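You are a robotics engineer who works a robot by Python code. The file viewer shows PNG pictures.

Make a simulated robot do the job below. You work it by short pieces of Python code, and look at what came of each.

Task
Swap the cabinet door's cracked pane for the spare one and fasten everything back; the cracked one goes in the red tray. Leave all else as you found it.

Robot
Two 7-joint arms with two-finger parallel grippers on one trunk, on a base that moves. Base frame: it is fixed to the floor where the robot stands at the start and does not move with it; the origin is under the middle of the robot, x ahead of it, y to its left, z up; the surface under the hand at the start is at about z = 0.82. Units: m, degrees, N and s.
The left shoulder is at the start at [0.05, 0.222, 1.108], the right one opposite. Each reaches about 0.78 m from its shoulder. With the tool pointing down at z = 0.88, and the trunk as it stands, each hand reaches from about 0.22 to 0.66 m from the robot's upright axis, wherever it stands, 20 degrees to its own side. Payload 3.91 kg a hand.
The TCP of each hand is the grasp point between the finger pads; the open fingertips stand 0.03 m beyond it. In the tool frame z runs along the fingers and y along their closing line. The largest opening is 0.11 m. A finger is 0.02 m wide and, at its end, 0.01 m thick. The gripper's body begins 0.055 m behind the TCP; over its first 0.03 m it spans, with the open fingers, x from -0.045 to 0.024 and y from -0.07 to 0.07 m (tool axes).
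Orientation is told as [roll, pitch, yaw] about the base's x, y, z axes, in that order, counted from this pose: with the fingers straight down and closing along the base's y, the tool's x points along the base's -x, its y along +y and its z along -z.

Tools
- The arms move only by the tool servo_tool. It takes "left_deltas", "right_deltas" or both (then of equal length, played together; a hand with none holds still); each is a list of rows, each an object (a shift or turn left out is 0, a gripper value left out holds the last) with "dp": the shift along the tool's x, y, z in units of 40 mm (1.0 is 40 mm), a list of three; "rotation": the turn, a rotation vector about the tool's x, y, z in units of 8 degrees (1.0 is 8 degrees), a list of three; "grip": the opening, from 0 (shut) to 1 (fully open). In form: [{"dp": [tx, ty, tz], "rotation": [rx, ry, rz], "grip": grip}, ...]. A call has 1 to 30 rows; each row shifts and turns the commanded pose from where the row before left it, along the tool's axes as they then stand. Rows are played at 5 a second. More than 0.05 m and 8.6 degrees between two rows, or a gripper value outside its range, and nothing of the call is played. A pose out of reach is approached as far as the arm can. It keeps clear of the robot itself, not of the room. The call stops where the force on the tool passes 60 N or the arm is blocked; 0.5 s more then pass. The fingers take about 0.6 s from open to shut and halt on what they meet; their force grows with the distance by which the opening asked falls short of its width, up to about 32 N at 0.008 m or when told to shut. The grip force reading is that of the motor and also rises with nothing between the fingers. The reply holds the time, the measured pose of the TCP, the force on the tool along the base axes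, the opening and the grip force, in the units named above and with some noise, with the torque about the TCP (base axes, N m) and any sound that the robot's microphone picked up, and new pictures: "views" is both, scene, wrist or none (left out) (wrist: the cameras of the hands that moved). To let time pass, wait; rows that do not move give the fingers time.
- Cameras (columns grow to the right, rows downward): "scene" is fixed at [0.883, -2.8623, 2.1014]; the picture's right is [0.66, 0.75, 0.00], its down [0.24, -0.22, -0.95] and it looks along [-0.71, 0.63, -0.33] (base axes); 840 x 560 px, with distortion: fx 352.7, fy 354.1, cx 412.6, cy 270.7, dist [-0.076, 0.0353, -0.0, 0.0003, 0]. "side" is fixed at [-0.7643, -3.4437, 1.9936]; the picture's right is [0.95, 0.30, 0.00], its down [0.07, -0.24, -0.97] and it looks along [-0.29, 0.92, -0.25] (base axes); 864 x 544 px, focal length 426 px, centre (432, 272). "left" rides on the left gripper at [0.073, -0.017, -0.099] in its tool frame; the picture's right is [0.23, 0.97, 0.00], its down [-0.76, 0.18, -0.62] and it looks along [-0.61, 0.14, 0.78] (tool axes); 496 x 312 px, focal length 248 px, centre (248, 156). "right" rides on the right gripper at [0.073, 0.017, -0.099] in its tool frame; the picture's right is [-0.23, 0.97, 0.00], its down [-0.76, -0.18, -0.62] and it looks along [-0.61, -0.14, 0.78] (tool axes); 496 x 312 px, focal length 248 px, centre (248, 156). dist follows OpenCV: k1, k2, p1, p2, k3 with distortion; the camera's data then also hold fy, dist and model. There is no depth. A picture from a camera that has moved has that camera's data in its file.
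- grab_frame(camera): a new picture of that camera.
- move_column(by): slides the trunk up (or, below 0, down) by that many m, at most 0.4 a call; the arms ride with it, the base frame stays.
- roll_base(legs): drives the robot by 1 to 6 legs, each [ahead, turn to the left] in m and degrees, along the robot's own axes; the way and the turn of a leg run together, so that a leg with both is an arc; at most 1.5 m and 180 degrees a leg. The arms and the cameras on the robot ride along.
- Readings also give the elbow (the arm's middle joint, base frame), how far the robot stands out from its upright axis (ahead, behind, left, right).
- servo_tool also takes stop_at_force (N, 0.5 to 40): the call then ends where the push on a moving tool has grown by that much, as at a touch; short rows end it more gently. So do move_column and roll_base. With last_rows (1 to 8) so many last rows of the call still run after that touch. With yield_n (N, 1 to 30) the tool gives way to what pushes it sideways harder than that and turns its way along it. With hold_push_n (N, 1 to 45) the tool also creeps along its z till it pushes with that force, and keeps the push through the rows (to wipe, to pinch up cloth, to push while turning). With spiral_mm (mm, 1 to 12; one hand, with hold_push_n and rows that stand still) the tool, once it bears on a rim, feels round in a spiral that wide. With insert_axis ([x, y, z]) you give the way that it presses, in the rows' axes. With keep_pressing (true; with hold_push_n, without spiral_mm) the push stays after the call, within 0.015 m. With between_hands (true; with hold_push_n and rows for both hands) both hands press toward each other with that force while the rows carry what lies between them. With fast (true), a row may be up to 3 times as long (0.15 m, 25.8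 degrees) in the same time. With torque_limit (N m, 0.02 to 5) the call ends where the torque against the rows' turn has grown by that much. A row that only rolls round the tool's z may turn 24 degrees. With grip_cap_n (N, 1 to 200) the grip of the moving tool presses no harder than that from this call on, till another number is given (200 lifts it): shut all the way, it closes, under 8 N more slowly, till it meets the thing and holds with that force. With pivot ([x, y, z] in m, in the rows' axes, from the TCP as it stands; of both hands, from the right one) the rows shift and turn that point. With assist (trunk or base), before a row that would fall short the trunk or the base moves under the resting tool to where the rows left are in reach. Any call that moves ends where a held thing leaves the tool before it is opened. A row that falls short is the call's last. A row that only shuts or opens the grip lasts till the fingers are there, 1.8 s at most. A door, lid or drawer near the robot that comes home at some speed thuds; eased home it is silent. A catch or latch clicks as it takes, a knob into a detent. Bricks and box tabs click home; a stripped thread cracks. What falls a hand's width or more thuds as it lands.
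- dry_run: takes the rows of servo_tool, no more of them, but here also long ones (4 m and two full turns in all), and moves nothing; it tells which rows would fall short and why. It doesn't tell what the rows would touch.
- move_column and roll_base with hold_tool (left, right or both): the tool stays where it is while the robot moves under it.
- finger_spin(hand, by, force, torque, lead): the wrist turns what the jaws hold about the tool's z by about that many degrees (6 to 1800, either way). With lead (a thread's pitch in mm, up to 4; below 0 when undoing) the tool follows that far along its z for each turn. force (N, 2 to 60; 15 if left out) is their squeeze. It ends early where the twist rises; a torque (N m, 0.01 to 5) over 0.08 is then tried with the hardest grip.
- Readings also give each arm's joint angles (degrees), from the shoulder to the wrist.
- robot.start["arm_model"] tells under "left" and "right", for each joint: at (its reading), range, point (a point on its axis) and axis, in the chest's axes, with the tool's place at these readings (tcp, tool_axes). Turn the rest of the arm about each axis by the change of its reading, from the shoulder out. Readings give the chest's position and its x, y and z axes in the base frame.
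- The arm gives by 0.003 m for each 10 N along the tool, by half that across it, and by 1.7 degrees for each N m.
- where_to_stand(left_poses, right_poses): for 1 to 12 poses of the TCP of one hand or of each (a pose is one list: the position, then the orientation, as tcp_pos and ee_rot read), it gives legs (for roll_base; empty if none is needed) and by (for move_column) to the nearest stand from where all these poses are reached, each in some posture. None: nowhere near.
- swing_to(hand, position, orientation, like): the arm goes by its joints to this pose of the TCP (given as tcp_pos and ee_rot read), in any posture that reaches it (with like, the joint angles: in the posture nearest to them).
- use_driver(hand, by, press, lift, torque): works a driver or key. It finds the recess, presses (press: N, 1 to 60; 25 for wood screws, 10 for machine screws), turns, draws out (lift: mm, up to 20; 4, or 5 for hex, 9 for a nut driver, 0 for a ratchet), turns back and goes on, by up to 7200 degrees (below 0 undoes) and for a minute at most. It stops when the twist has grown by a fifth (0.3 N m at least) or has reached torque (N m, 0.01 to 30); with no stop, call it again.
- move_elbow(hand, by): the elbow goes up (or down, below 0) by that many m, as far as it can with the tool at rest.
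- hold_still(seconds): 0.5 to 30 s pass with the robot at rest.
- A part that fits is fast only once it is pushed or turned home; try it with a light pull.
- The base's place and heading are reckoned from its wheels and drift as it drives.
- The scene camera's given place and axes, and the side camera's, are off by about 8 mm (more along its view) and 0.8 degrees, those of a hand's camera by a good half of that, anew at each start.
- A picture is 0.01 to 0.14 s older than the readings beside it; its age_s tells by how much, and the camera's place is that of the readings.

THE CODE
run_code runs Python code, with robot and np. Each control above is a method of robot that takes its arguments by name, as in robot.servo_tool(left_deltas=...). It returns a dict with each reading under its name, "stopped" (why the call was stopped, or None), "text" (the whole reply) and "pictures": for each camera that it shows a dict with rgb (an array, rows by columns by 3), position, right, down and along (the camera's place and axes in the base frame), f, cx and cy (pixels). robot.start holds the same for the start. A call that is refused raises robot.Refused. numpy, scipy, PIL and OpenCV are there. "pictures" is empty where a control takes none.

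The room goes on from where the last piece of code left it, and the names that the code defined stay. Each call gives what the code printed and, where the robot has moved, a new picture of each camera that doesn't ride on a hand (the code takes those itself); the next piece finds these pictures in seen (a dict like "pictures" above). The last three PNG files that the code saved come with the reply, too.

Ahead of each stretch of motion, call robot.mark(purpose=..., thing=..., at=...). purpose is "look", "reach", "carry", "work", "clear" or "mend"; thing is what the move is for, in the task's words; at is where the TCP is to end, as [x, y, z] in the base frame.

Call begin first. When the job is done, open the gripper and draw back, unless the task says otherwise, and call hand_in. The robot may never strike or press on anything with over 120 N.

Request:
begin()

```text
The code runs in /workdir/runs/start0.
time: 0.0
left_tcp_pos: [0.4155, 0.2729, 0.9686]
left_ee_rot: [0.0, 0.0, 0.1]
left_contact_force: [-0.2, -0.1, 0.3]
left_torque: [0.02, 0.0, -0.02]
left_gripper_width: 0.1099
left_grasp_force: 0.0
left_joint angles: [68.3, 55.9, -52.5, 109.1, 84.4, -111.8, 48.2]
left_elbow: [0.223, 0.457, 1.0532]
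right_tcp_pos: [0.3985, -0.0682, 0.9785]
right_ee_rot: [0.0, 0.0, 0.0]
right_contact_force: [-1.0, 0.9, 0.7]
right_torque: [0.01, 0.0, 0.02]
right_gripper_width: 0.1099
right_grasp_force: 0.0
right_joint angles: [78.0, 23.7, -64.2, 105.8, -95.4, 112.9, -101.4]
right_elbow: [0.3294, -0.3243, 1.0581]
trunk travel left (down, up): [-0.35, 0.132]
robot x, y, heading: [0.0045, -0.0004, -0.1]
stands out: [0.464, 0.293, 0.532, 0.391]
chest position: [0.0004, -0.0008, 1.1081]
chest axes: [[1.0, 0.0, 0.0], [0.0, 1.0, 0.0], [0.0, 0.0, 1.0]]
at 0 s; pictures: scene, side
```

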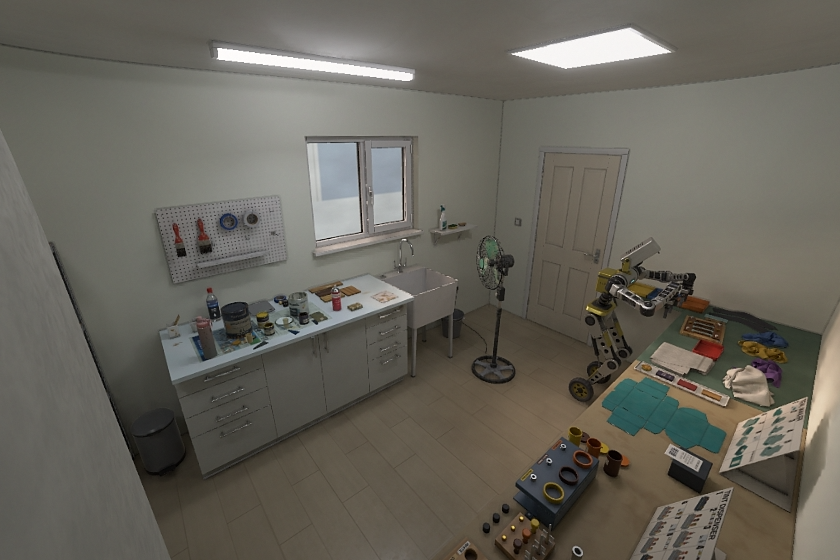

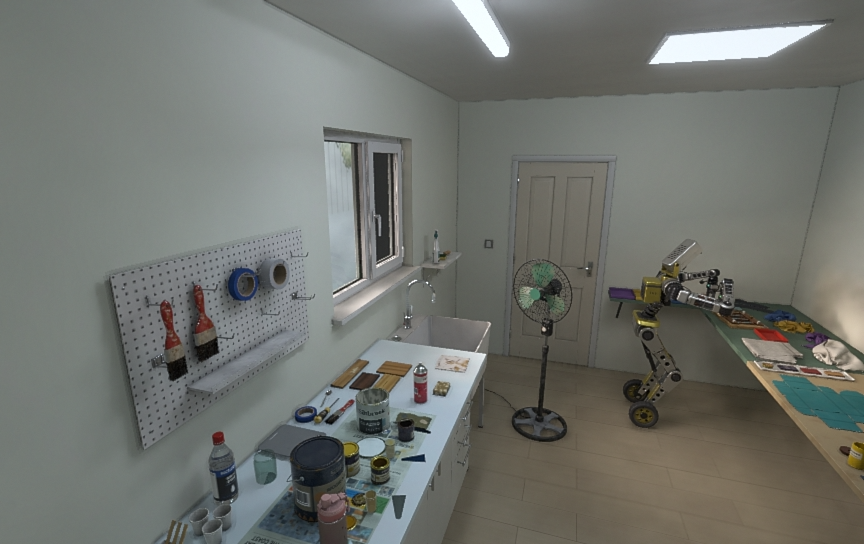

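```python
from PIL import Image
import json
print(robot.start.keys())
print(robot.start['arm_model'])
def save(p,name,scale=1,box=None):
    im=Image.fromarray(p['rgb'] if isinstance(p,dict) else p)
    if box: im=im.crop(box)
    if scale!=1: im=im.resize((int(im.width*scale),int(im.height*scale)),Image.LANCZOS)
    im.save(name)
L=robot.grab_frame(camera='left'); R=robot.grab_frame(camera='right')
print(L.keys()); print(L['text'])
Lp=L['pictures']['left']; Rp=R['pictures']['right']
print({k:v for k,v in Lp.items() if k!='rgb'})
save(Lp,'l.png',2.5); save(Rp,'r.png',2.5)
save(robot.start['pictures']['scene'],'s.png',5,(610,250,840,420))
```

```text
dict_keys(['stopped', 'text', 'time', 'left_tcp_pos', 'left_ee_rot', 'left_contact_force', 'left_torque', 'left_gripper_width', 'left_grasp_force', 'left_joint angles', 'left_elbow', 'right_tcp_pos', 'right_ee_rot', 'right_contact_force', 'right_torque', 'right_gripper_width', 'right_grasp_force', 'right_joint angles', 'right_elbow', 'trunk travel left (down, up)', 'robot x, y, heading', 'stands out', 'chest position', 'chest axes', 'pictures', 'arm_model'])
{'left': {'at': [68.28, 55.86, -52.54, 109.09, 84.38, -111.85, 48.21], 'range': [[-66.0, 170.0], [-23.0, 147.0], [-147.0, 147.0], [2.0, 144.0], [-164.0, 164.0], [-115.0, 115.0], [-172.0, 172.0]], 'point': [[0.05, 0.1578, 0.0], [0.05, 0.2222, 0.0], [0.0965, 0.2961, -0.0185], [0.2219, 0.4596, -0.0554], [0.2942, 0.4086, -0.0229], [0.4154, 0.2731, 0.0499], [0.4154, 0.2731, -0.0051]], 'axis': [[0.0, -1.0, 0.0], [0.3701, 0.0, 0.929], [-0.5214, -0.8276, 0.2077], [0.1738, -0.3413, -0.9237], [-0.6189, 0.6918, -0.3721], [-0.7453, -0.6667, 0.0002], [0.0002, 0.0001, 1.0]], 'slides': [False, False, False, False, False, False, False], 'tcp': [0.4154, 0.2731, -0.1401], 'tool_axes': [[-1.0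, -0.0005, 0.0002], [-0.0005, 1.0, -0.0001], [-0.0002, -0.0001, -1.0]]}, 'right': {'at': [78.0, 23.65, -64.19, 105.84, -95.45, 112.92, -101.42], 'range': [[-66.0, 170.0], [-23.0, 147.0], [-147.0, 147.0], [2.0, 144.0], [-164.0, 164.0], [-115.0, 115.0], [-172.0, 172.0]], 'point': [[0.05, -0.1578, 0.0], [0.05, -0.2222, 0.0], [0.13, -0.2581, -0.017], [0.3255, -0.3252, -0.0496], [0.362, -0.2452, -0.0155], [0.3977, -0.0684, 0.0608], [0.3977, -0.0684, 0.0058]], 'axis': [[0.0, -1.0, 0.0], [-0.2078, 0.0, -0.9782], [0.896, -0.4012, -0.1904], [0.0162, -0.3988, 0.9169], [0.1824, 0.9028, 0.3895], [-0.9802, 0.198, 0.0], [0.0, 0.0, -1.0]], 'slides': [False, False, False, False, False, False, False], 'tcp': [0.3977, -0.0684, -0.1292], 'tool_axes': [[-1.0, 0.0001, 0.0], [0.0001, 1.0, 0.0], [0.0, 0.0, -1.0]]}}
dict_keys(['stopped', 'text', 'taken', 'pictures'])
taken
{'position': array([0.3414, 0.2549, 1.0683]), 'right': array([-0.2279,  0.9737,  0.0014]), 'down': array([0.7616, 0.1774, 0.6232]), 'along': array([ 0.6067,  0.143 , -0.782 ]), 'f': 247.8, 'cx': 248.0, 'cy': 156.0, 'age_s': 0.042}
at 0 s; pictures: l.png, r.png, s.png
```

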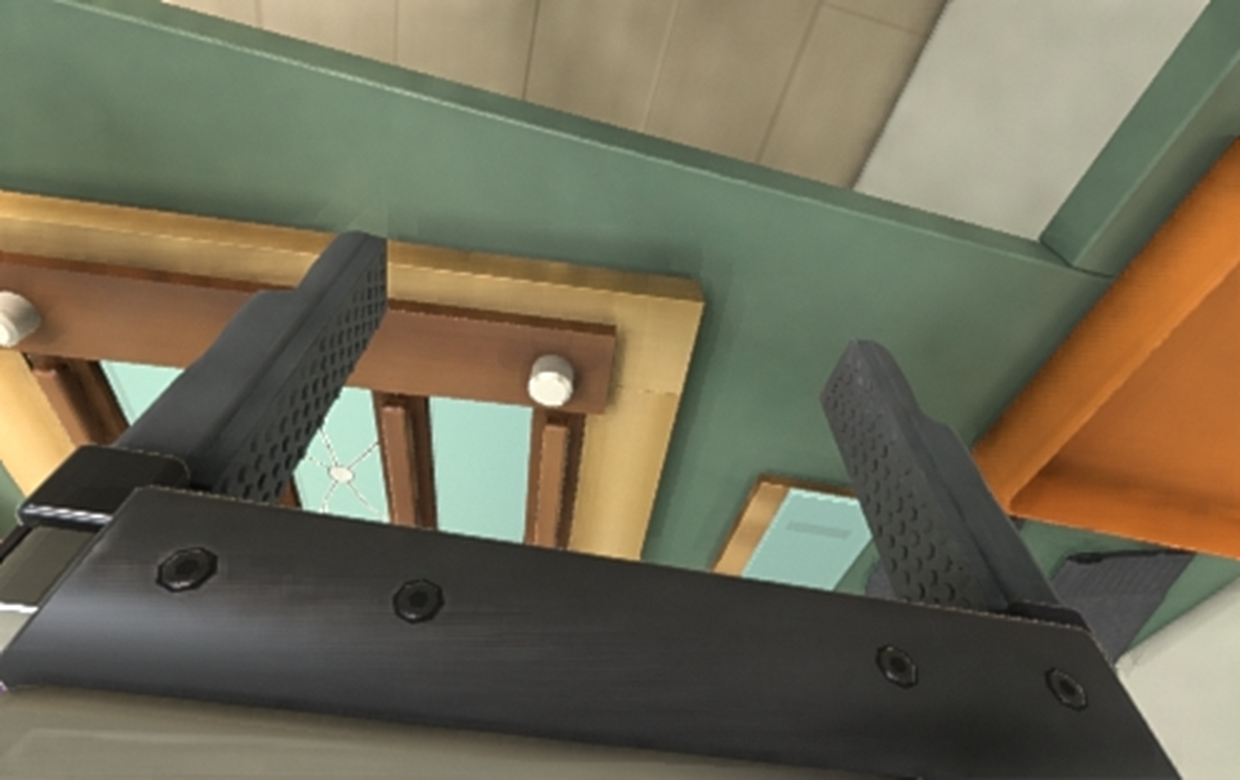

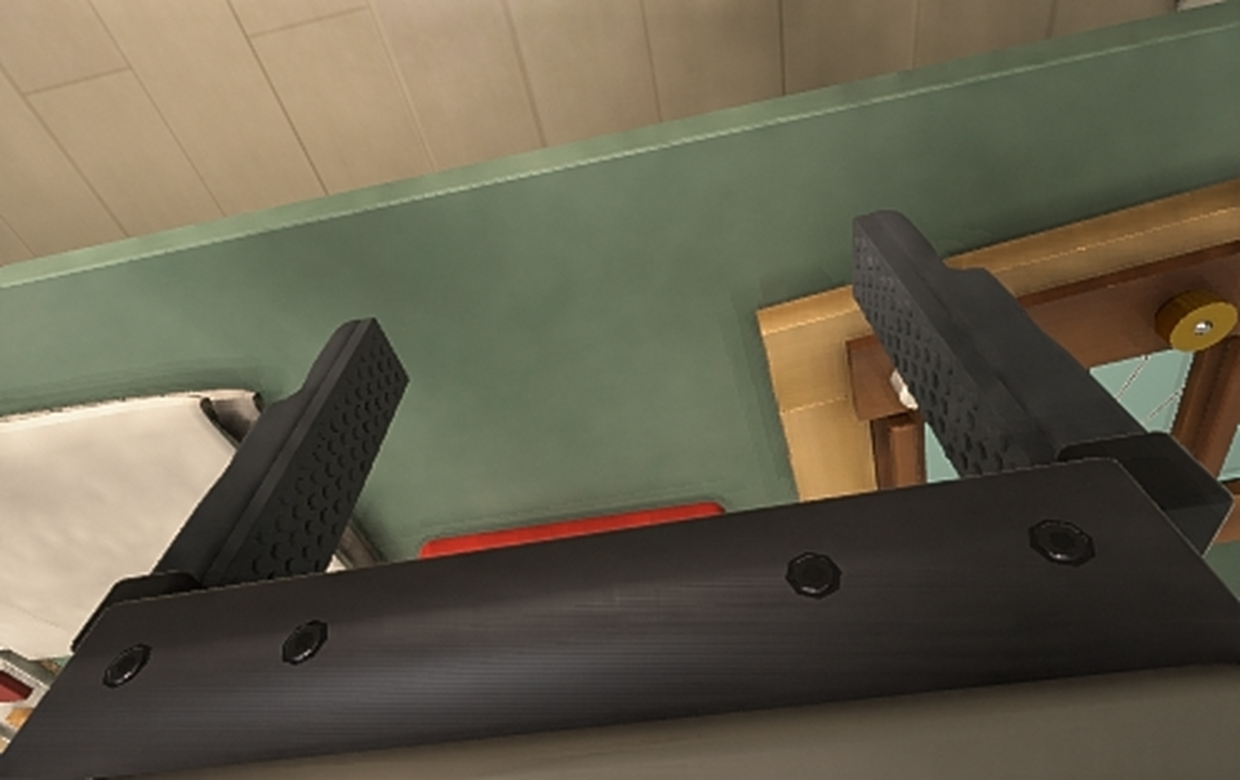

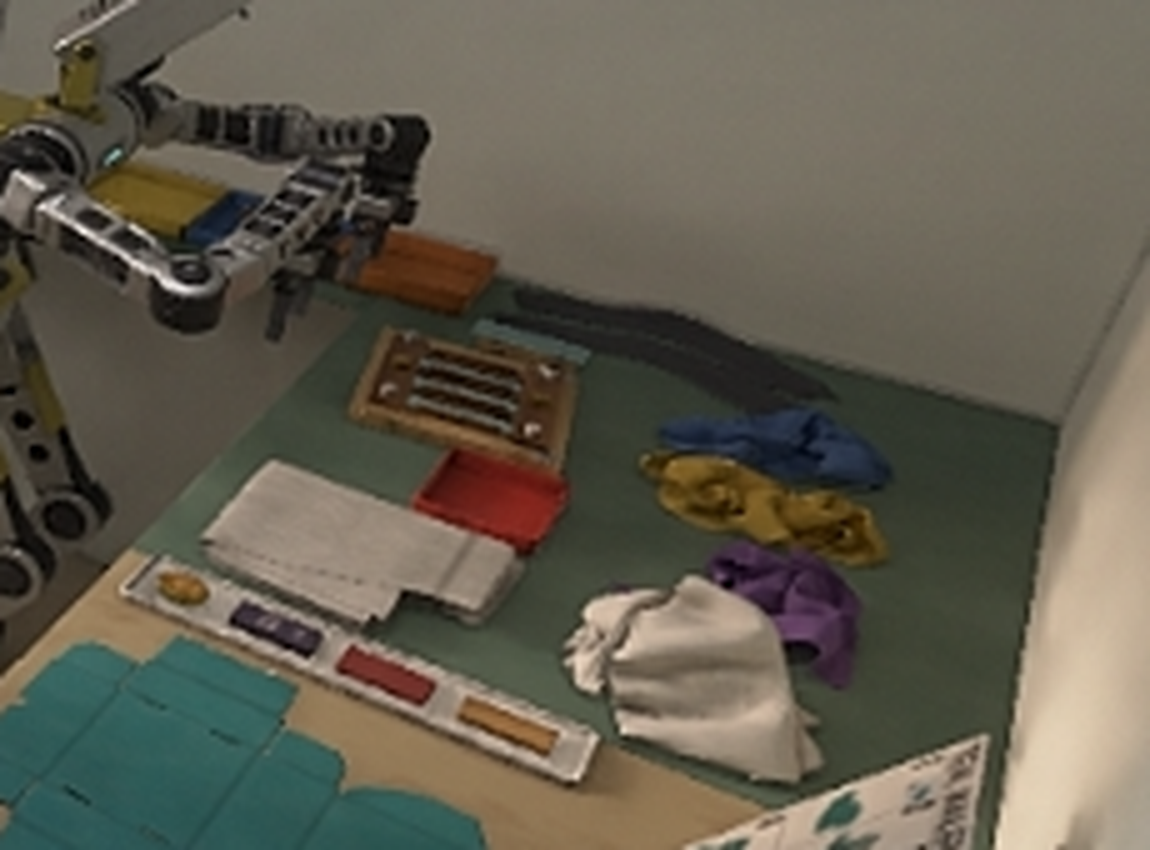

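```python
import cv2
def avg(cam,n=8):
    ps=[robot.grab_frame(camera=cam)['pictures'][cam] for _ in range(n)]
    p=dict(ps[-1]); p['rgb']=np.clip(np.mean([q['rgb'].astype(float) for q in ps],0),0,255).astype(np.uint8)
    for k in ('position','right','down','along'): p[k]=np.mean([q[k] for q in ps],0)
    return p
S0=avg('scene',12); D0=avg('side',12); L0=avg('left',6); R0=avg('right',6)
print({k:v for k,v in S0.items() if k!='rgb'})
print({k:v for k,v in D0.items() if k!='rgb'})
def gam(p,g=0.7): return (255*(p['rgb']/255.)**g).astype(np.uint8)
save(gam(S0),'s.png',14,(665,290,750,365))
save(gam(D0),'d.png',10,(690,280,810,360))
save(np.ascontiguousarray(L0['rgb'][::-1,::-1]),'l.png',3)
```

```text
{'position': array([ 0.883 , -2.8623,  2.1014]), 'right': array([0.6615, 0.75  , 0.    ]), 'down': array([ 0.2447, -0.2158, -0.9453]), 'along': array([-0.7089,  0.6253, -0.3262]), 'f': 352.7, 'cx': 412.6, 'cy': 270.7, 'fy': 354.1, 'dist': array([-0.076 ,  0.0353, -0.    ,  0.0003,  0.    ]), 'model': 'radial', 'age_s': 0.064}
{'position': array([-0.7643, -3.4437,  1.9936]), 'right': array([0.9543, 0.2989, 0.    ]), 'down': array([ 0.074 , -0.2364, -0.9688]), 'along': array([-0.2896,  0.9245, -0.2477]), 'f': 426.4, 'cx': 432.0, 'cy': 272.0, 'age_s': 0.074}
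at 0 s; pictures: s.png, d.png, l.png
```

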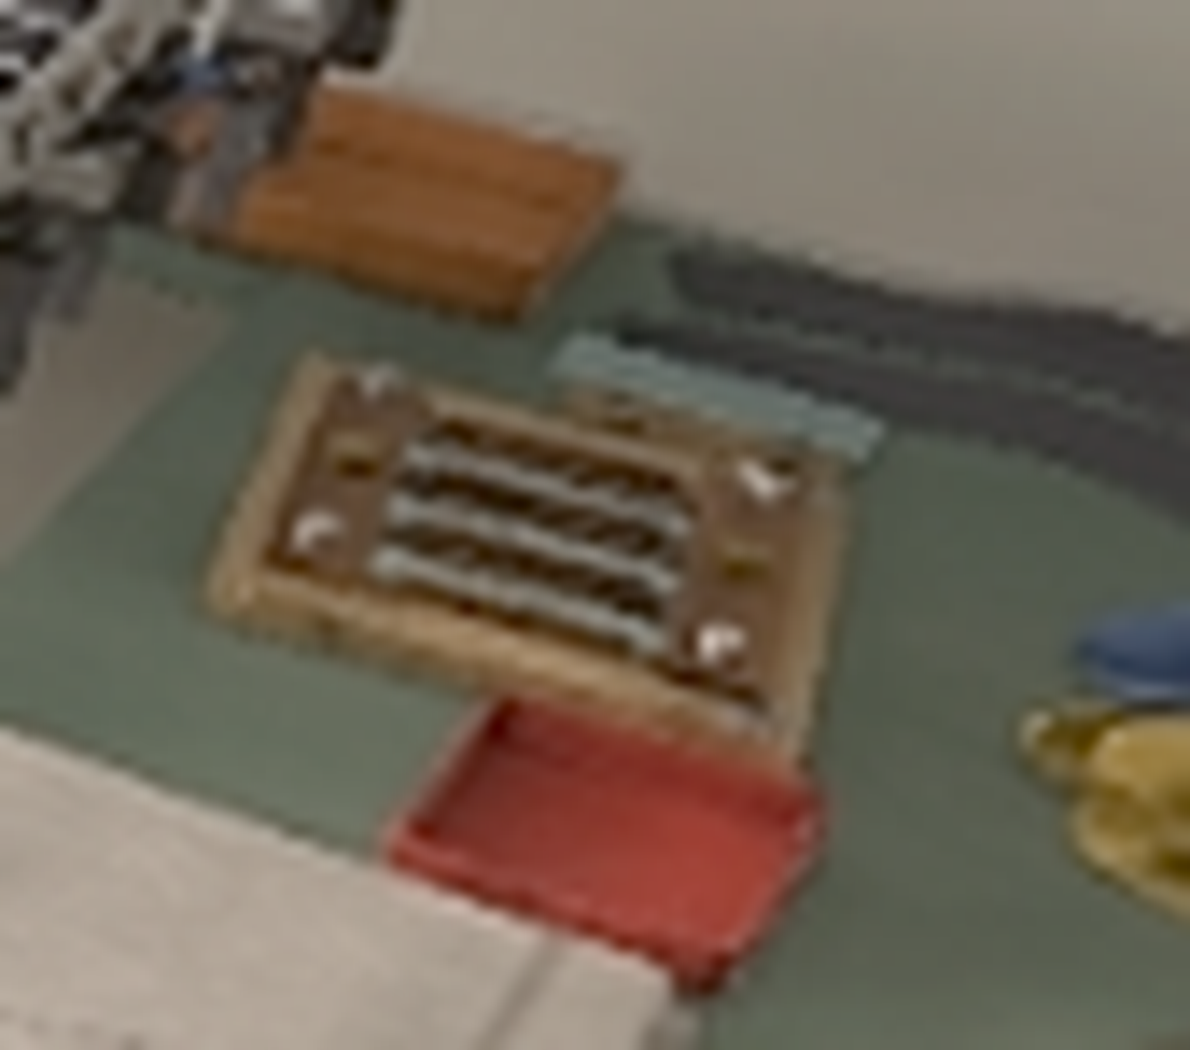

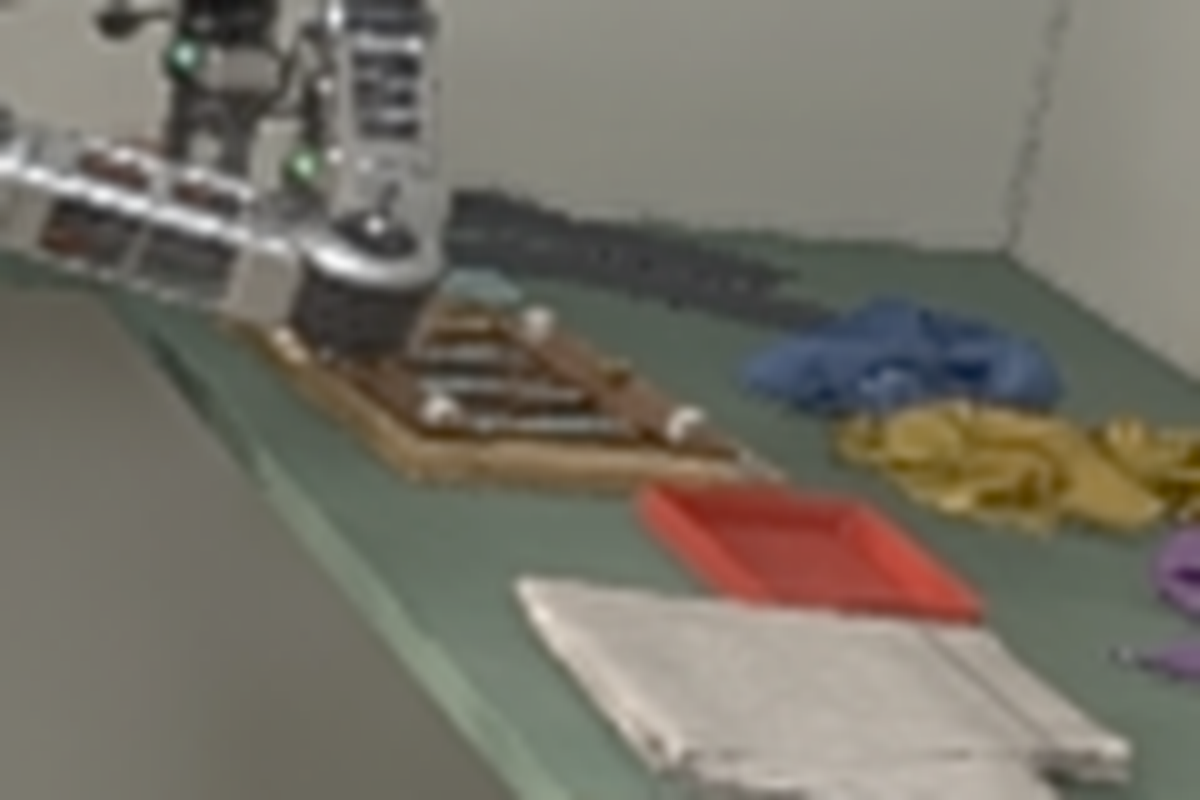

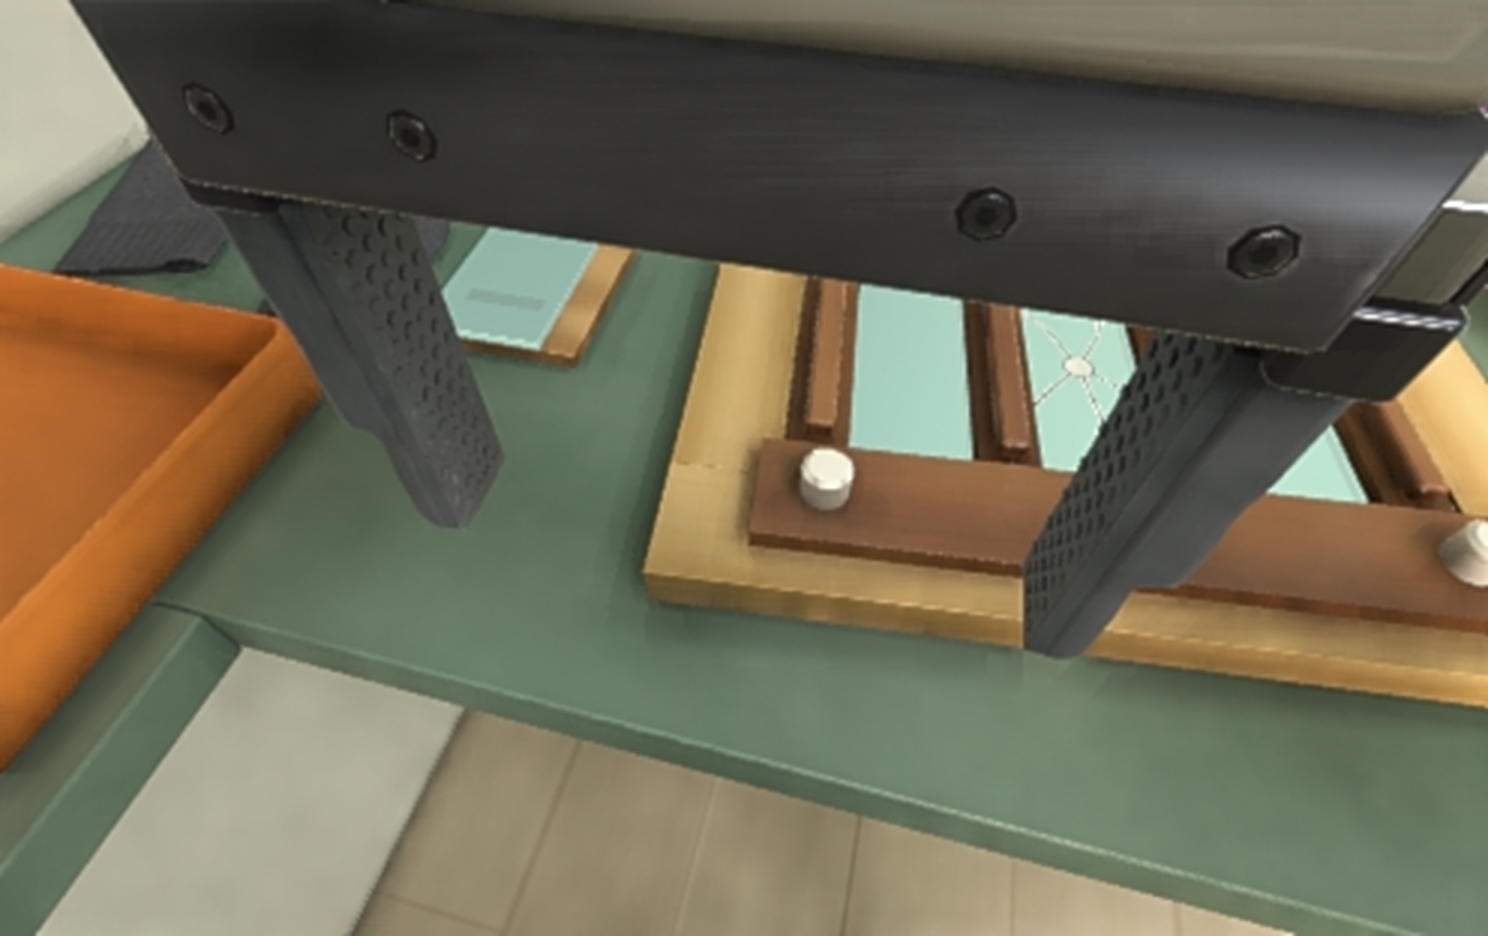

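```python
from scipy.spatial.transform import Rotation as Rot
def ray(p,u,v):
    x=(u-p['cx'])/p['f']; y=(v-p['cy'])/p.get('fy',p['f'])
    if 'dist' in p:
        K=np.array([[p['f'],0,p['cx']],[0,p['fy'],p['cy']],[0,0,1]])
        x,y=cv2.undistortPoints(np.array([[[u,v]]],float),K,np.array(p['dist'])).ravel()
    d=x*np.array(p['right'])+y*np.array(p['down'])+np.array(p['along'])
    return np.array(p['position']),d/np.linalg.norm(d)
def onz(p,u,v,z):
    o,d=ray(p,u,v); return o+d*(z-o[2])/d[2]
def proj(p,P):
    P=np.asarray(P,float)-p['position']
    x=P@p['right']; y=P@p['down']; z=P@p['along']
    x=x/z;y=y/z
    if 'dist' in p:
        k1,k2,p1,p2,k3=p['dist']; r2=x*x+y*y; s=1+k1*r2+k2*r2*r2+k3*r2**3
        x,y=x*s+2*p1*x*y+p2*(r2+2*x*x), y*s+p1*(r2+2*y*y)+2*p2*x*y
    u=p['cx']+p['f']*x; v=p['cy']+p.get('fy',p['f'])*y
    u=np.where(z>0,u,-1e4)
    return np.stack([u,v],-1)
def tri(obs):
    A=np.zeros((3,3));b=np.zeros(3)
    for p,u,v in obs:
        o,d=ray(p,u,v); M=np.eye(3)-np.outer(d,d); A+=M;b+=M@o
    P=np.linalg.solve(A,b)
    return P,[np.round(proj(p,P)-(u,v),1) for p,u,v in obs]
def ortho(p,z,xr,yr,res=0.0005,grid=0.02,g=1.0):
    xs=np.arange(xr[1],xr[0],-res); ys=np.arange(yr[1],yr[0],-res)
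    X,Y=np.meshgrid(xs,ys,indexing='ij')
    uv=proj(p,np.stack([X,Y,np.full_like(X,z)],-1)).astype(np.float32)
    im=cv2.remap(p['rgb'],uv[...,0],uv[...,1],cv2.INTER_CUBIC)
    if g!=1: im=(255*(im/255.)**g).astype(np.uint8)
    im=np.ascontiguousarray(im)
    if grid:
        for x in np.arange(np.ceil(xr[0]/grid)*grid,xr[1],grid):
            r=int(round((xr[1]-x)/res)); cv2.line(im,(0,r),(12,r),(255,255,0),1); cv2.putText(im,'%.3f'%x,(14,r+4),0,0.4,(255,255,0),1)
            for y in np.arange(np.ceil(yr[0]/grid)*grid,yr[1],grid):
                c=int(round((yr[1]-y)/res)); cv2.drawMarker(im,(c,r),(255,0,255),cv2.MARKER_CROSS,5,1)
        for y in np.arange(np.ceil(yr[0]/grid)*grid,yr[1],grid):
            c=int(round((yr[1]-y)/res)); cv2.line(im,(c,0),(c,12),(255,255,0),1); cv2.putText(im,'%.2f'%y,(c-14,24),0,0.4,(255,255,0),1)
    return im
save(ortho(L0,0.845,(0.28,0.70),(-0.10,0.52),0.0005,0.04),'l.png')
save(ortho(R0,0.845,(0.28,0.70),(-0.30,0.32),0.0005,0.04),'r.png')
save(ortho(S0,0.84,(0.2,0.9),(-0.45,0.65),0.001,0.05,0.7),'s.png')
```

```text
at 0 s; pictures: l.png, r.png, s.png
```

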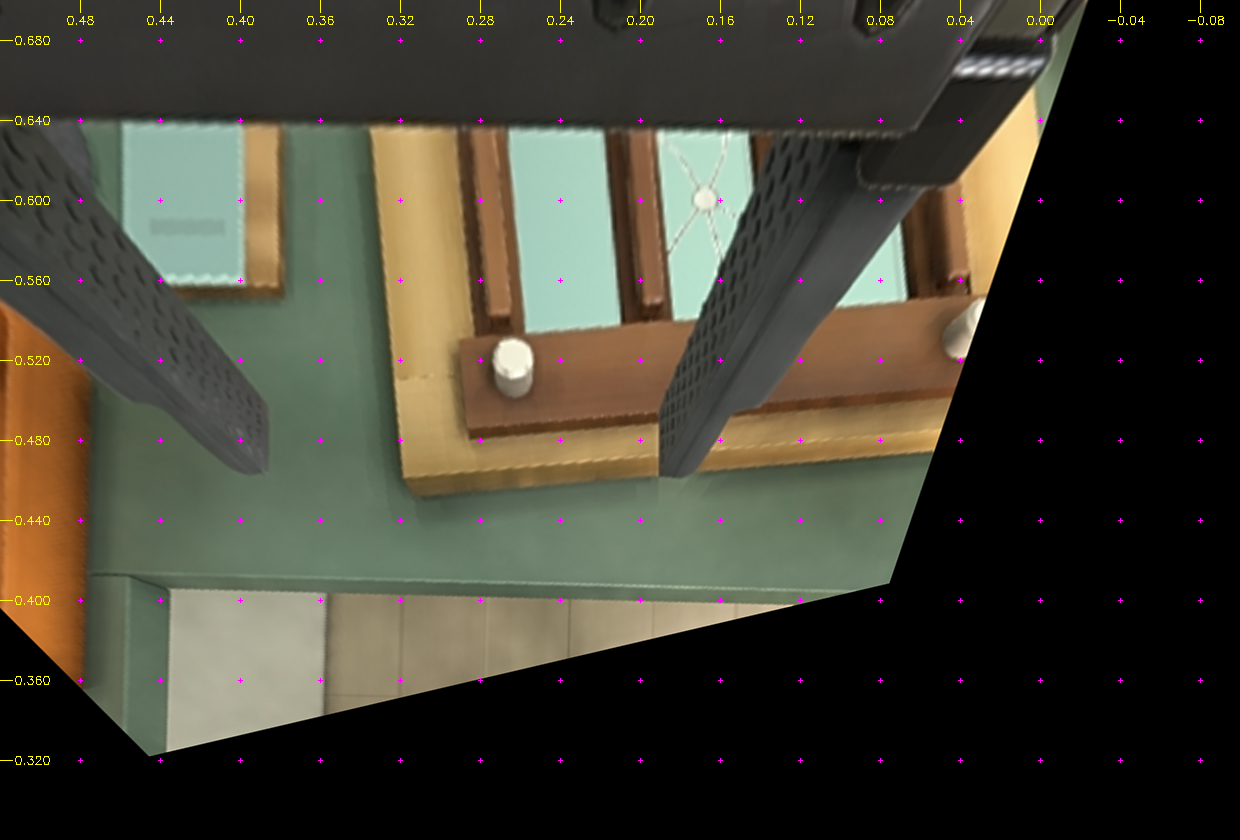

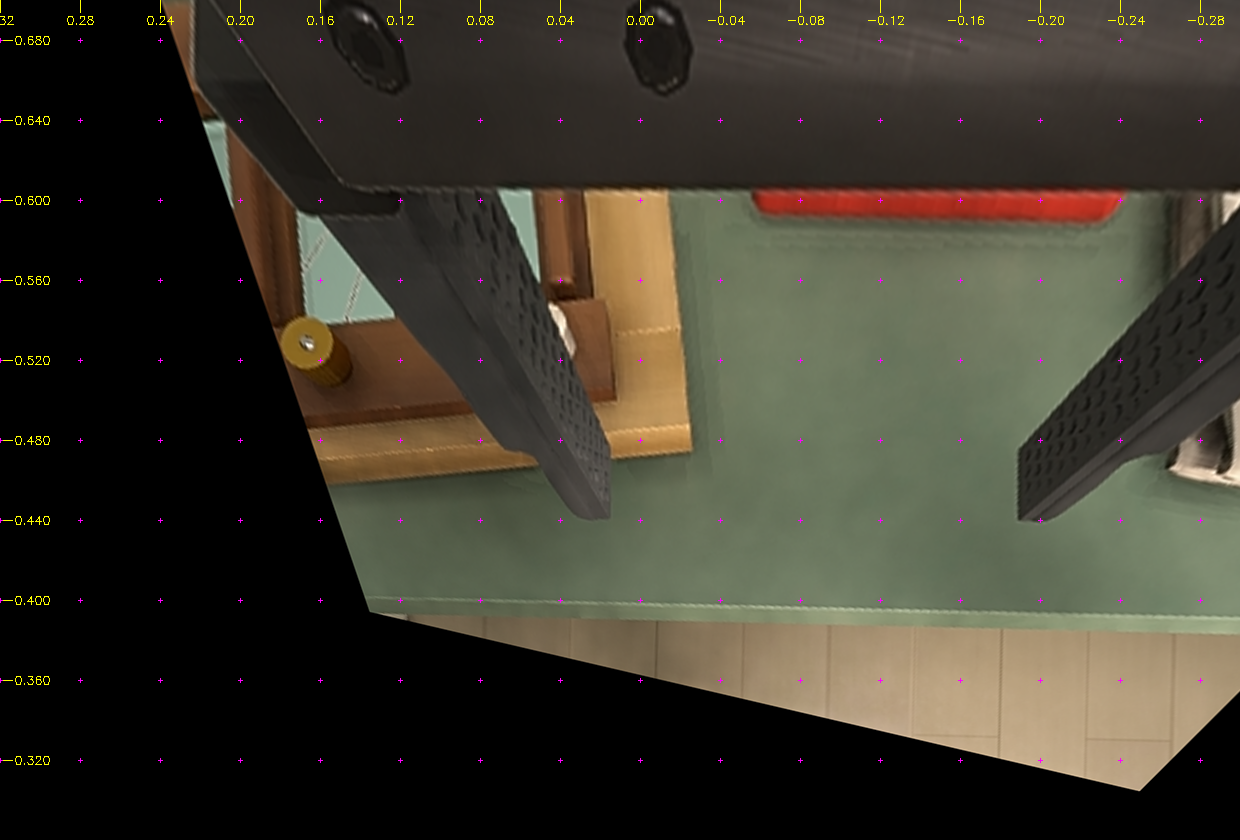

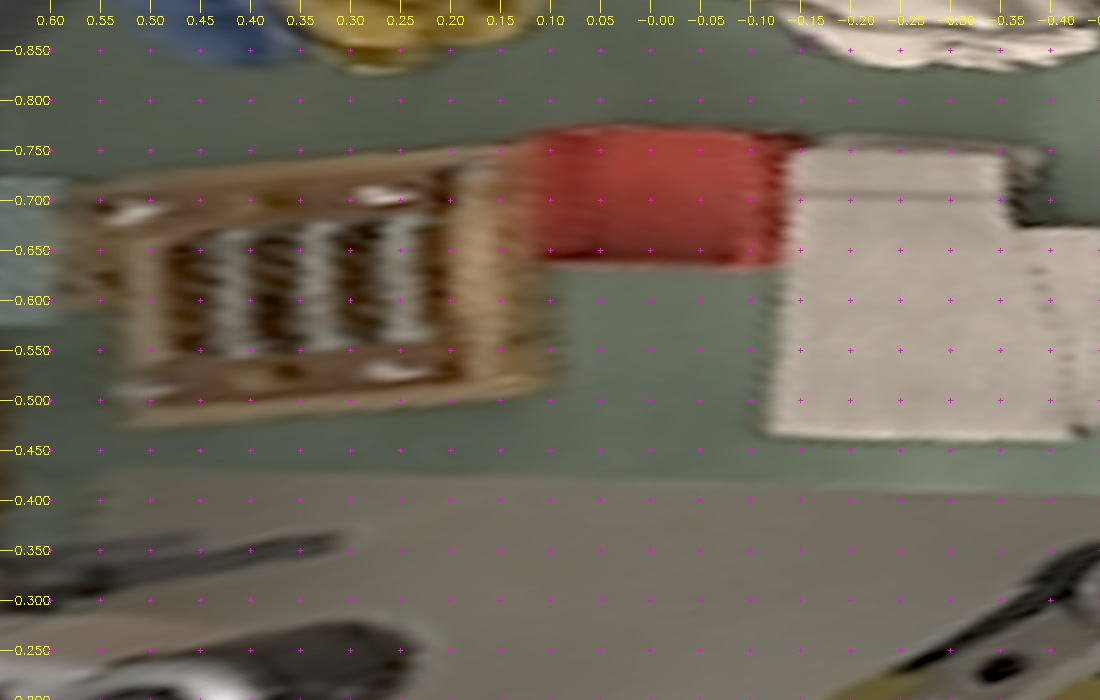

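```python
save(gam(D0),'d.png',5,(590,225,830,445))
save(gam(S0),'s.png',6,(550,225,740,415))
for lp,rp in [([[0.69,0.167,0.89,0,0,0],[0.515,0.155,0.89,0,0,0],[0.63,0.43,0.87,0,0,0],[0.69,0.167,0.95,0,0,0]],[[0.6,0.16,0.86,0,0,4],[0.66,-0.14,0.9,0,0,0],[0.5,-0.14,0.85,0,0,0],[0.69,0.167,0.89,0,0,0]])]:
    r=robot.where_to_stand(left_poses=lp,right_poses=rp); print(r['text'])
```

```text
legs: [[0.0, 33.7], [0.2704, 0.0], [0.0, -33.7]]
by: 0.0
at 0 s; pictures: scene, side, d.png, s.png
```

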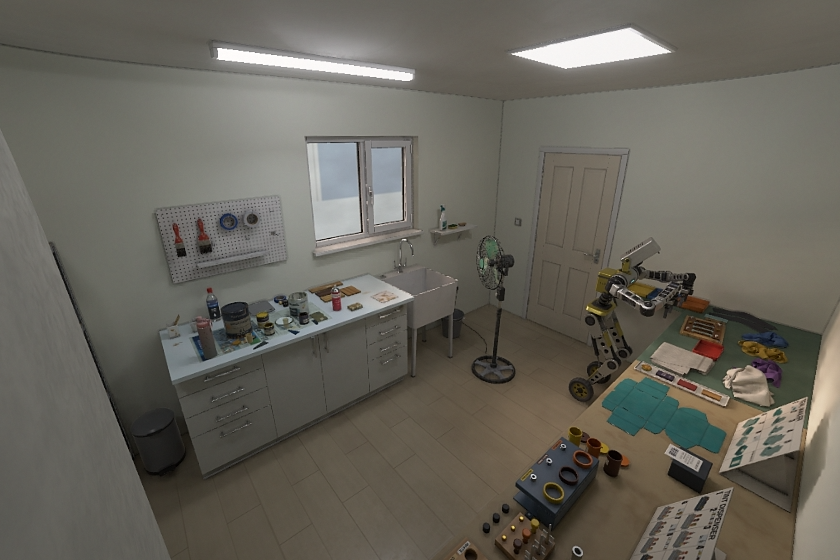

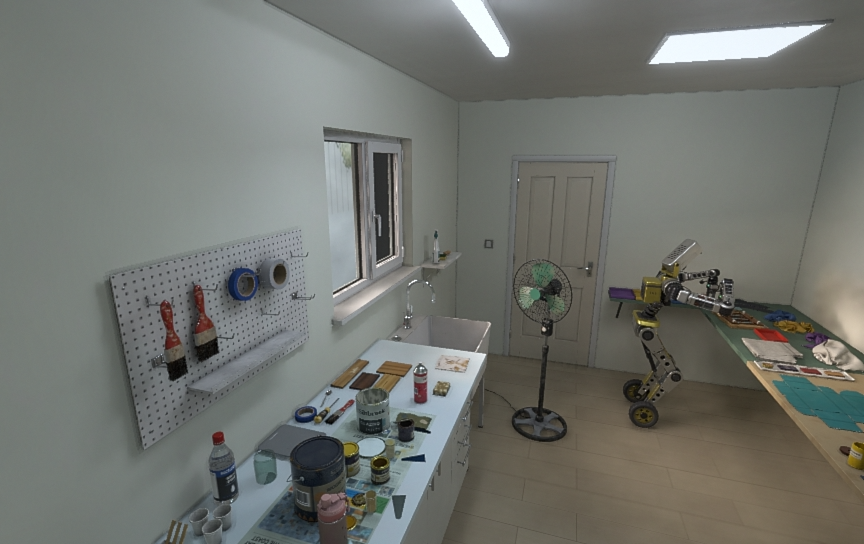

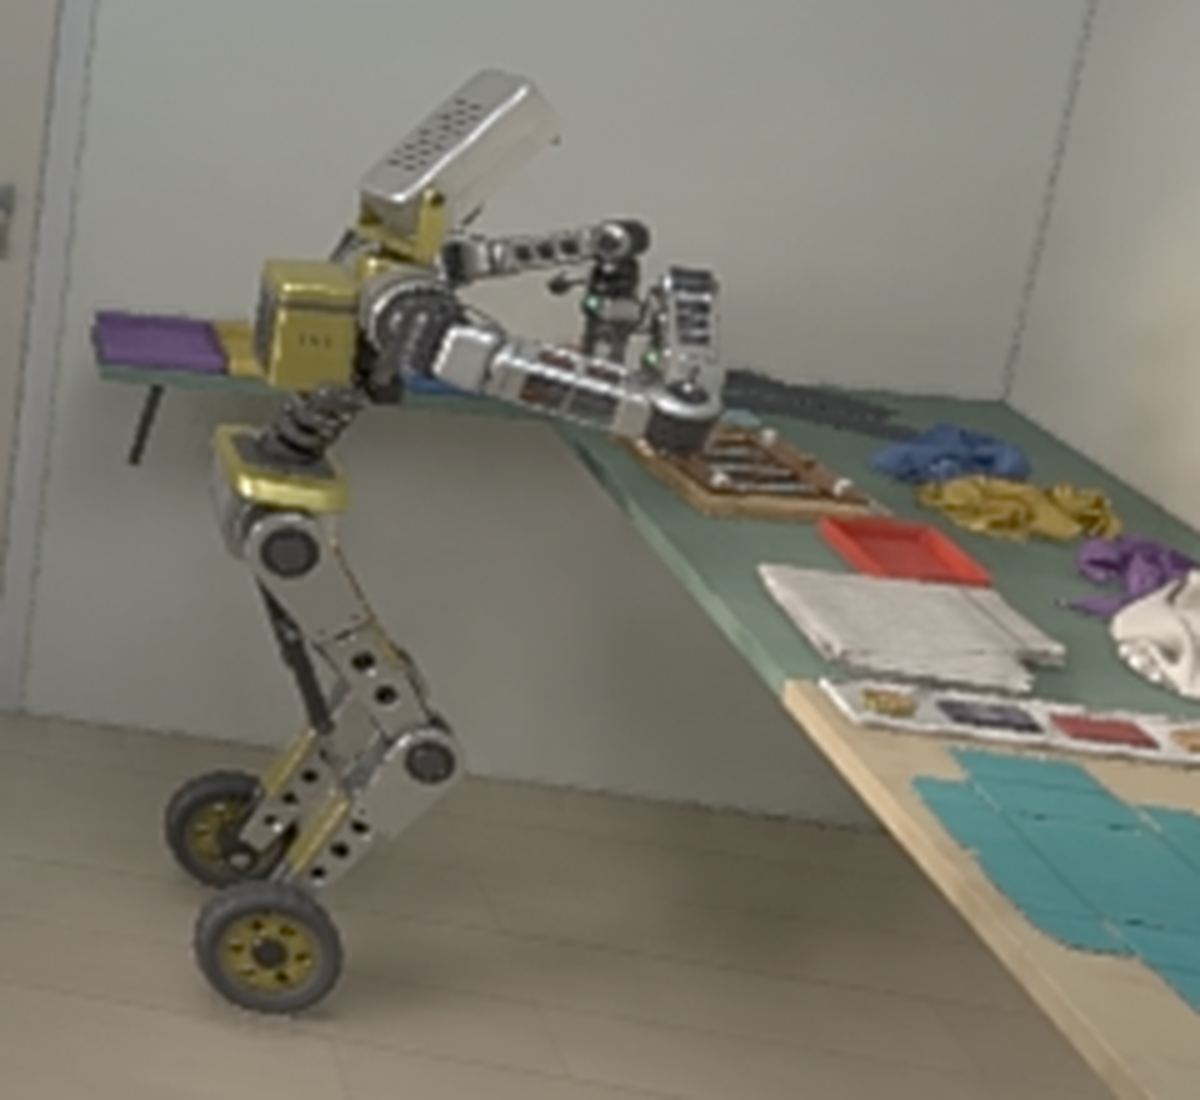

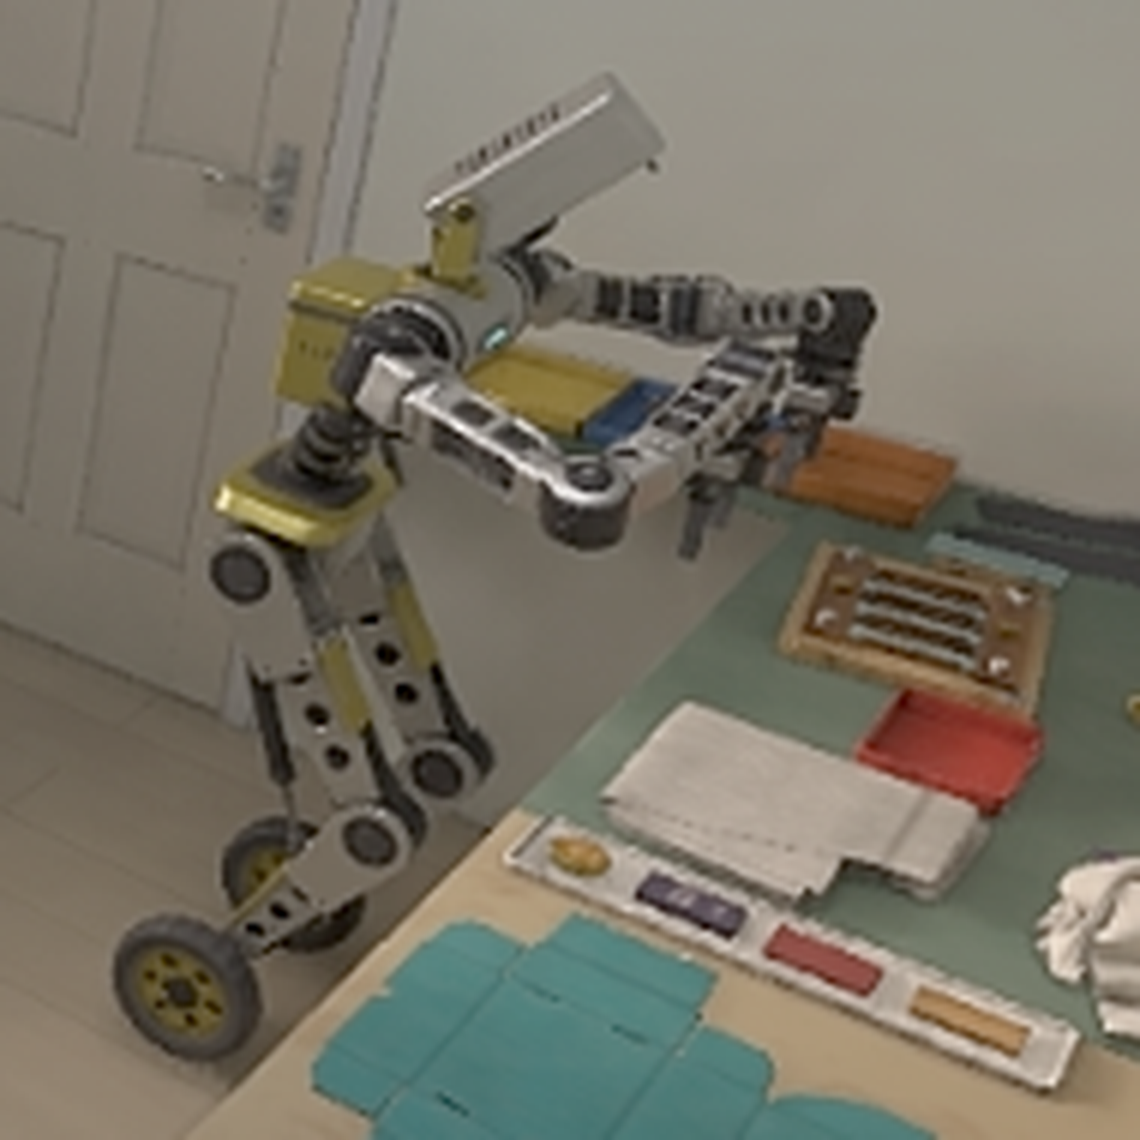

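```python
from scipy.optimize import least_squares
AM=robot.start['arm_model']
R00=np.diag([-1.,1,-1])
def Rof(rpy): return Rot.from_euler('xyz',rpy,degrees=True).as_matrix()@R00
def rpyof(R): return Rot.from_matrix(R@R00.T).as_euler('xyz',degrees=True)
def fk(h,q):
    m=AM[h]; R=np.eye(3); t=np.zeros(3); pts=[]
    for i in range(7):
        a=np.array(m['axis'][i]); a=a/np.linalg.norm(a); p=np.array(m['point'][i])
        pts.append(R@p+t)
        Ri=Rot.from_rotvec(a*np.radians(q[i]-m['at'][i])).as_matrix()
        t=R@(p-Ri@p)+t; R=R@Ri
    return R@np.array(m['tcp'])+t, R@np.array(m['tool_axes']).T, pts
def ik(h,P,R,chest,head,q0=None):
    Rb=Rot.from_euler('z',head,degrees=True).as_matrix()
    Pc=Rb.T@(np.array(P)-chest); Rc=Rb.T@R
    rg=np.array(AM[h]['range']); q0=np.array(AM[h]['at'] if q0 is None else q0,float)
    def f(q):
        p,r,_=fk(h,q)
        return np.r_[(p-Pc)*1000,Rot.from_matrix(r@Rc.T).as_rotvec()*200,(q-q0)*0.003]
    s=least_squares(f,np.clip(q0,rg[:,0]+1.1,rg[:,1]-1.1),bounds=(rg[:,0]+1,rg[:,1]-1))
    return s.x,np.linalg.norm(s.fun[:6])
poses={'left':[(0.515,0.155,0.89,4),(0.69,0.167,0.89,4),(0.69,0.167,0.95,4),(0.63,0.43,0.87,0),(0.78,0.28,0.87,4),(0.44,0.26,0.87,4),(0.48,0.40,0.85,0),(0.515,0.155,0.88,-86),(0.69,0.167,0.88,-86),(0.515,0.155,0.88,94)],
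'right':[(0.515,0.155,0.89,4),(0.69,0.167,0.89,4),(0.69,0.167,0.95,4),(0.66,-0.14,0.9,0),(0.78,0.05,0.87,4),(0.44,0.03,0.87,4),(0.5,-0.14,0.85,0),(0.5,-0.14,0.94,0),(0.515,0.155,0.88,94),(0.69,0.167,0.88,94),(0.515,0.155,0.88,-86)]}
for base in [(0.21,0.11,4)]:
    print(base)
    for h in poses:
        for p in poses[h]:
            q,e=ik(h,p[:3],Rof([0,0,p[3]]),np.array([base[0],base[1],1.108]),base[2])
            print(h,p,np.round(q),round(e,2))
```

```text
(0.21, 0.11, 4)
left (0.515, 0.155, 0.89, 4) [  61.   17.  -69.  120.   70. -113.   94.] 0.0
left (0.69, 0.167, 0.89, 4) [  71.   11.  -68.   79.   68. -103.   62.] 0.0
left (0.69, 0.167, 0.95, 4) [  78.   11.  -65.   79.   73. -109.   63.] 0.0
left (0.63, 0.43, 0.87, 0) [ 59.  56. -58. 102.  75. -98.  36.] 0.0
left (0.78, 0.28, 0.87, 4) [ 75.  15. -68.  54.  67. -96.  35.] 0.0
left (0.44, 0.26, 0.87, 4) [  98.   42. -111.  143.   82.  -76.  101.] 6.52
left (0.48, 0.4, 0.85, 0) [ 49.  76. -63. 137.  74. -88.  55.] 0.0
left (0.515, 0.155, 0.88, -86) [  67.   20.  -76.  120.   74. -105.    6.] 0.0
left (0.69, 0.167, 0.88, -86) [ 74.  13. -74.  79.  72. -99. -27.] 0.0
left (0.515, 0.155, 0.88, 94) [  52.   18.  -62.  119.   63. -114.  171.] 25.65
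right (0.515, 0.155, 0.89, 4) [  68.   10.  -76.  113. -107.  107.  -82.] 0.0
right (0.69, 0.167, 0.89, 4) [  76.    4.  -75.   72. -108.   99. -116.] 0.0
right (0.69, 0.167, 0.95, 4) [  82.    4.  -71.   71. -104.  105. -115.] 0.0
right (0.66, -0.14, 0.9, 0) [  67.   58.  -64.  105. -100.   99. -132.] 0.0
right (0.78, 0.05, 0.87, 4) [  77.   14.  -74.   58. -108.   94. -138.] 0.0
right (0.44, 0.03, 0.87, 4) [  65.   34.  -82.  143. -107.  103.  -74.] 2.68
right (0.5, -0.14, 0.85, 0) [  59.   79.  -75.  140. -106.   84. -115.] 0.0
right (0.5, -0.14, 0.94, 0) [  70.   80.  -63.  142.  -86.   97. -114.] 0.0
right (0.515, 0.155, 0.88, 94) [  73.   11.  -83.  113. -104.  100. -171.] 0.0
right (0.69, 0.167, 0.88, 94) [ 106.    5. -119.   93.  -90.   60. -171.] 72.25
right (0.515, 0.155, 0.88, -86) [  59.    8.  -70.  113. -115.  114.    4.] 0.0
at 0 s; pictures: none, as the robot has not moved
```

```python
print(onz(L0,1235/2.5,583/2.5,0.82),onz(L0,1130/2.5,655/2.5,0.82))
ST=robot.start
def brief(r):
    global ST
    ST=r
    s='t=%.1f stopped=%s base=%s chest=%s'%(r['time'],r['stopped'],r['robot x, y, heading'],r['chest position'])
    for h in('left','right'):
        s+='\n %s p=%s rot=%s F=%s T=%s w=%s gf=%s q=%s'%(h,r[h+'_tcp_pos'],r[h+'_ee_rot'],r[h+'_contact_force'],r[h+'_torque'],r[h+'_gripper_width'],r[h+'_grasp_force'],np.round(r[h+'_joint angles']))
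    known=('time','left_','right_','trunk travel','robot x','stands out','chest ')
    ex=[l for l in r['text'].split('\n') if not l.startswith(known)]
    print(s); 
    if ex: print(' | '.join(ex))
def flip(p): return np.ascontiguousarray(p['rgb'][::-1,::-1])
robot.mark(purpose='reach',thing='cabinet door',at=[0.60,0.41,0.97])
r=robot.roll_base(legs=[[0.05,35],[0.13,0]]); brief(r)
L1=avg('left',4); R1=avg('right',4)
r=robot.roll_base(legs=[[0.05,-31]]); brief(r)
L2=avg('left',6); R2=avg('right',6)
save(flip(R1),'a.png',3); save(flip(L2),'l.png',3); save(flip(R2),'r.png',3)
```

```text
[0.60293856 0.74810427 0.82      ] [0.70104102 0.74761285 0.82      ]
t=3.2 stopped=None base=[0.1531, 0.086, 34.9] chest=[0.1533, 0.0898, 1.1073]
 left p=[0.3357, 0.5522, 0.9683] rot=[0.0, 0.0, 35.1] F=[-0.7, -0.6, 0.4] T=[-0.02, -0.02, 0.01] w=0.1099 gf=0.0 q=[  68.   56.  -52.  109.   84. -112.   48.]
 right p=[0.517, 0.2627, 0.9789] rot=[0.1, 0.1, 35.1] F=[0.4, 0.0, 0.2] T=[0.01, 0.0, 0.0] w=0.1099 gf=0.0 q=[  78.   24.  -64.  106.  -95.  113. -101.]
t=5.5 stopped=None base=[0.1976, 0.1051, 4.5] chest=[0.1975, 0.1051, 1.108]
 left p=[0.591, 0.4115, 0.9688] rot=[-0.1, 0.0, 4.7] F=[0.4, 0.5, -0.3] T=[0.0, 0.01, 0.0] w=0.1099 gf=0.0 q=[  68.   56.  -52.  109.   84. -112.   48.]
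 right p=[0.5991, 0.0689, 0.9794] rot=[0.0, 0.1, 4.6] F=[0.2, -0.3, 0.0] T=[0.01, -0.01, -0.01] w=0.1099 gf=0.0 q=[  78.   24.  -64.  106.  -95.  113. -101.]
at 5 s; pictures: scene, side, a.png, l.png, r.png
```

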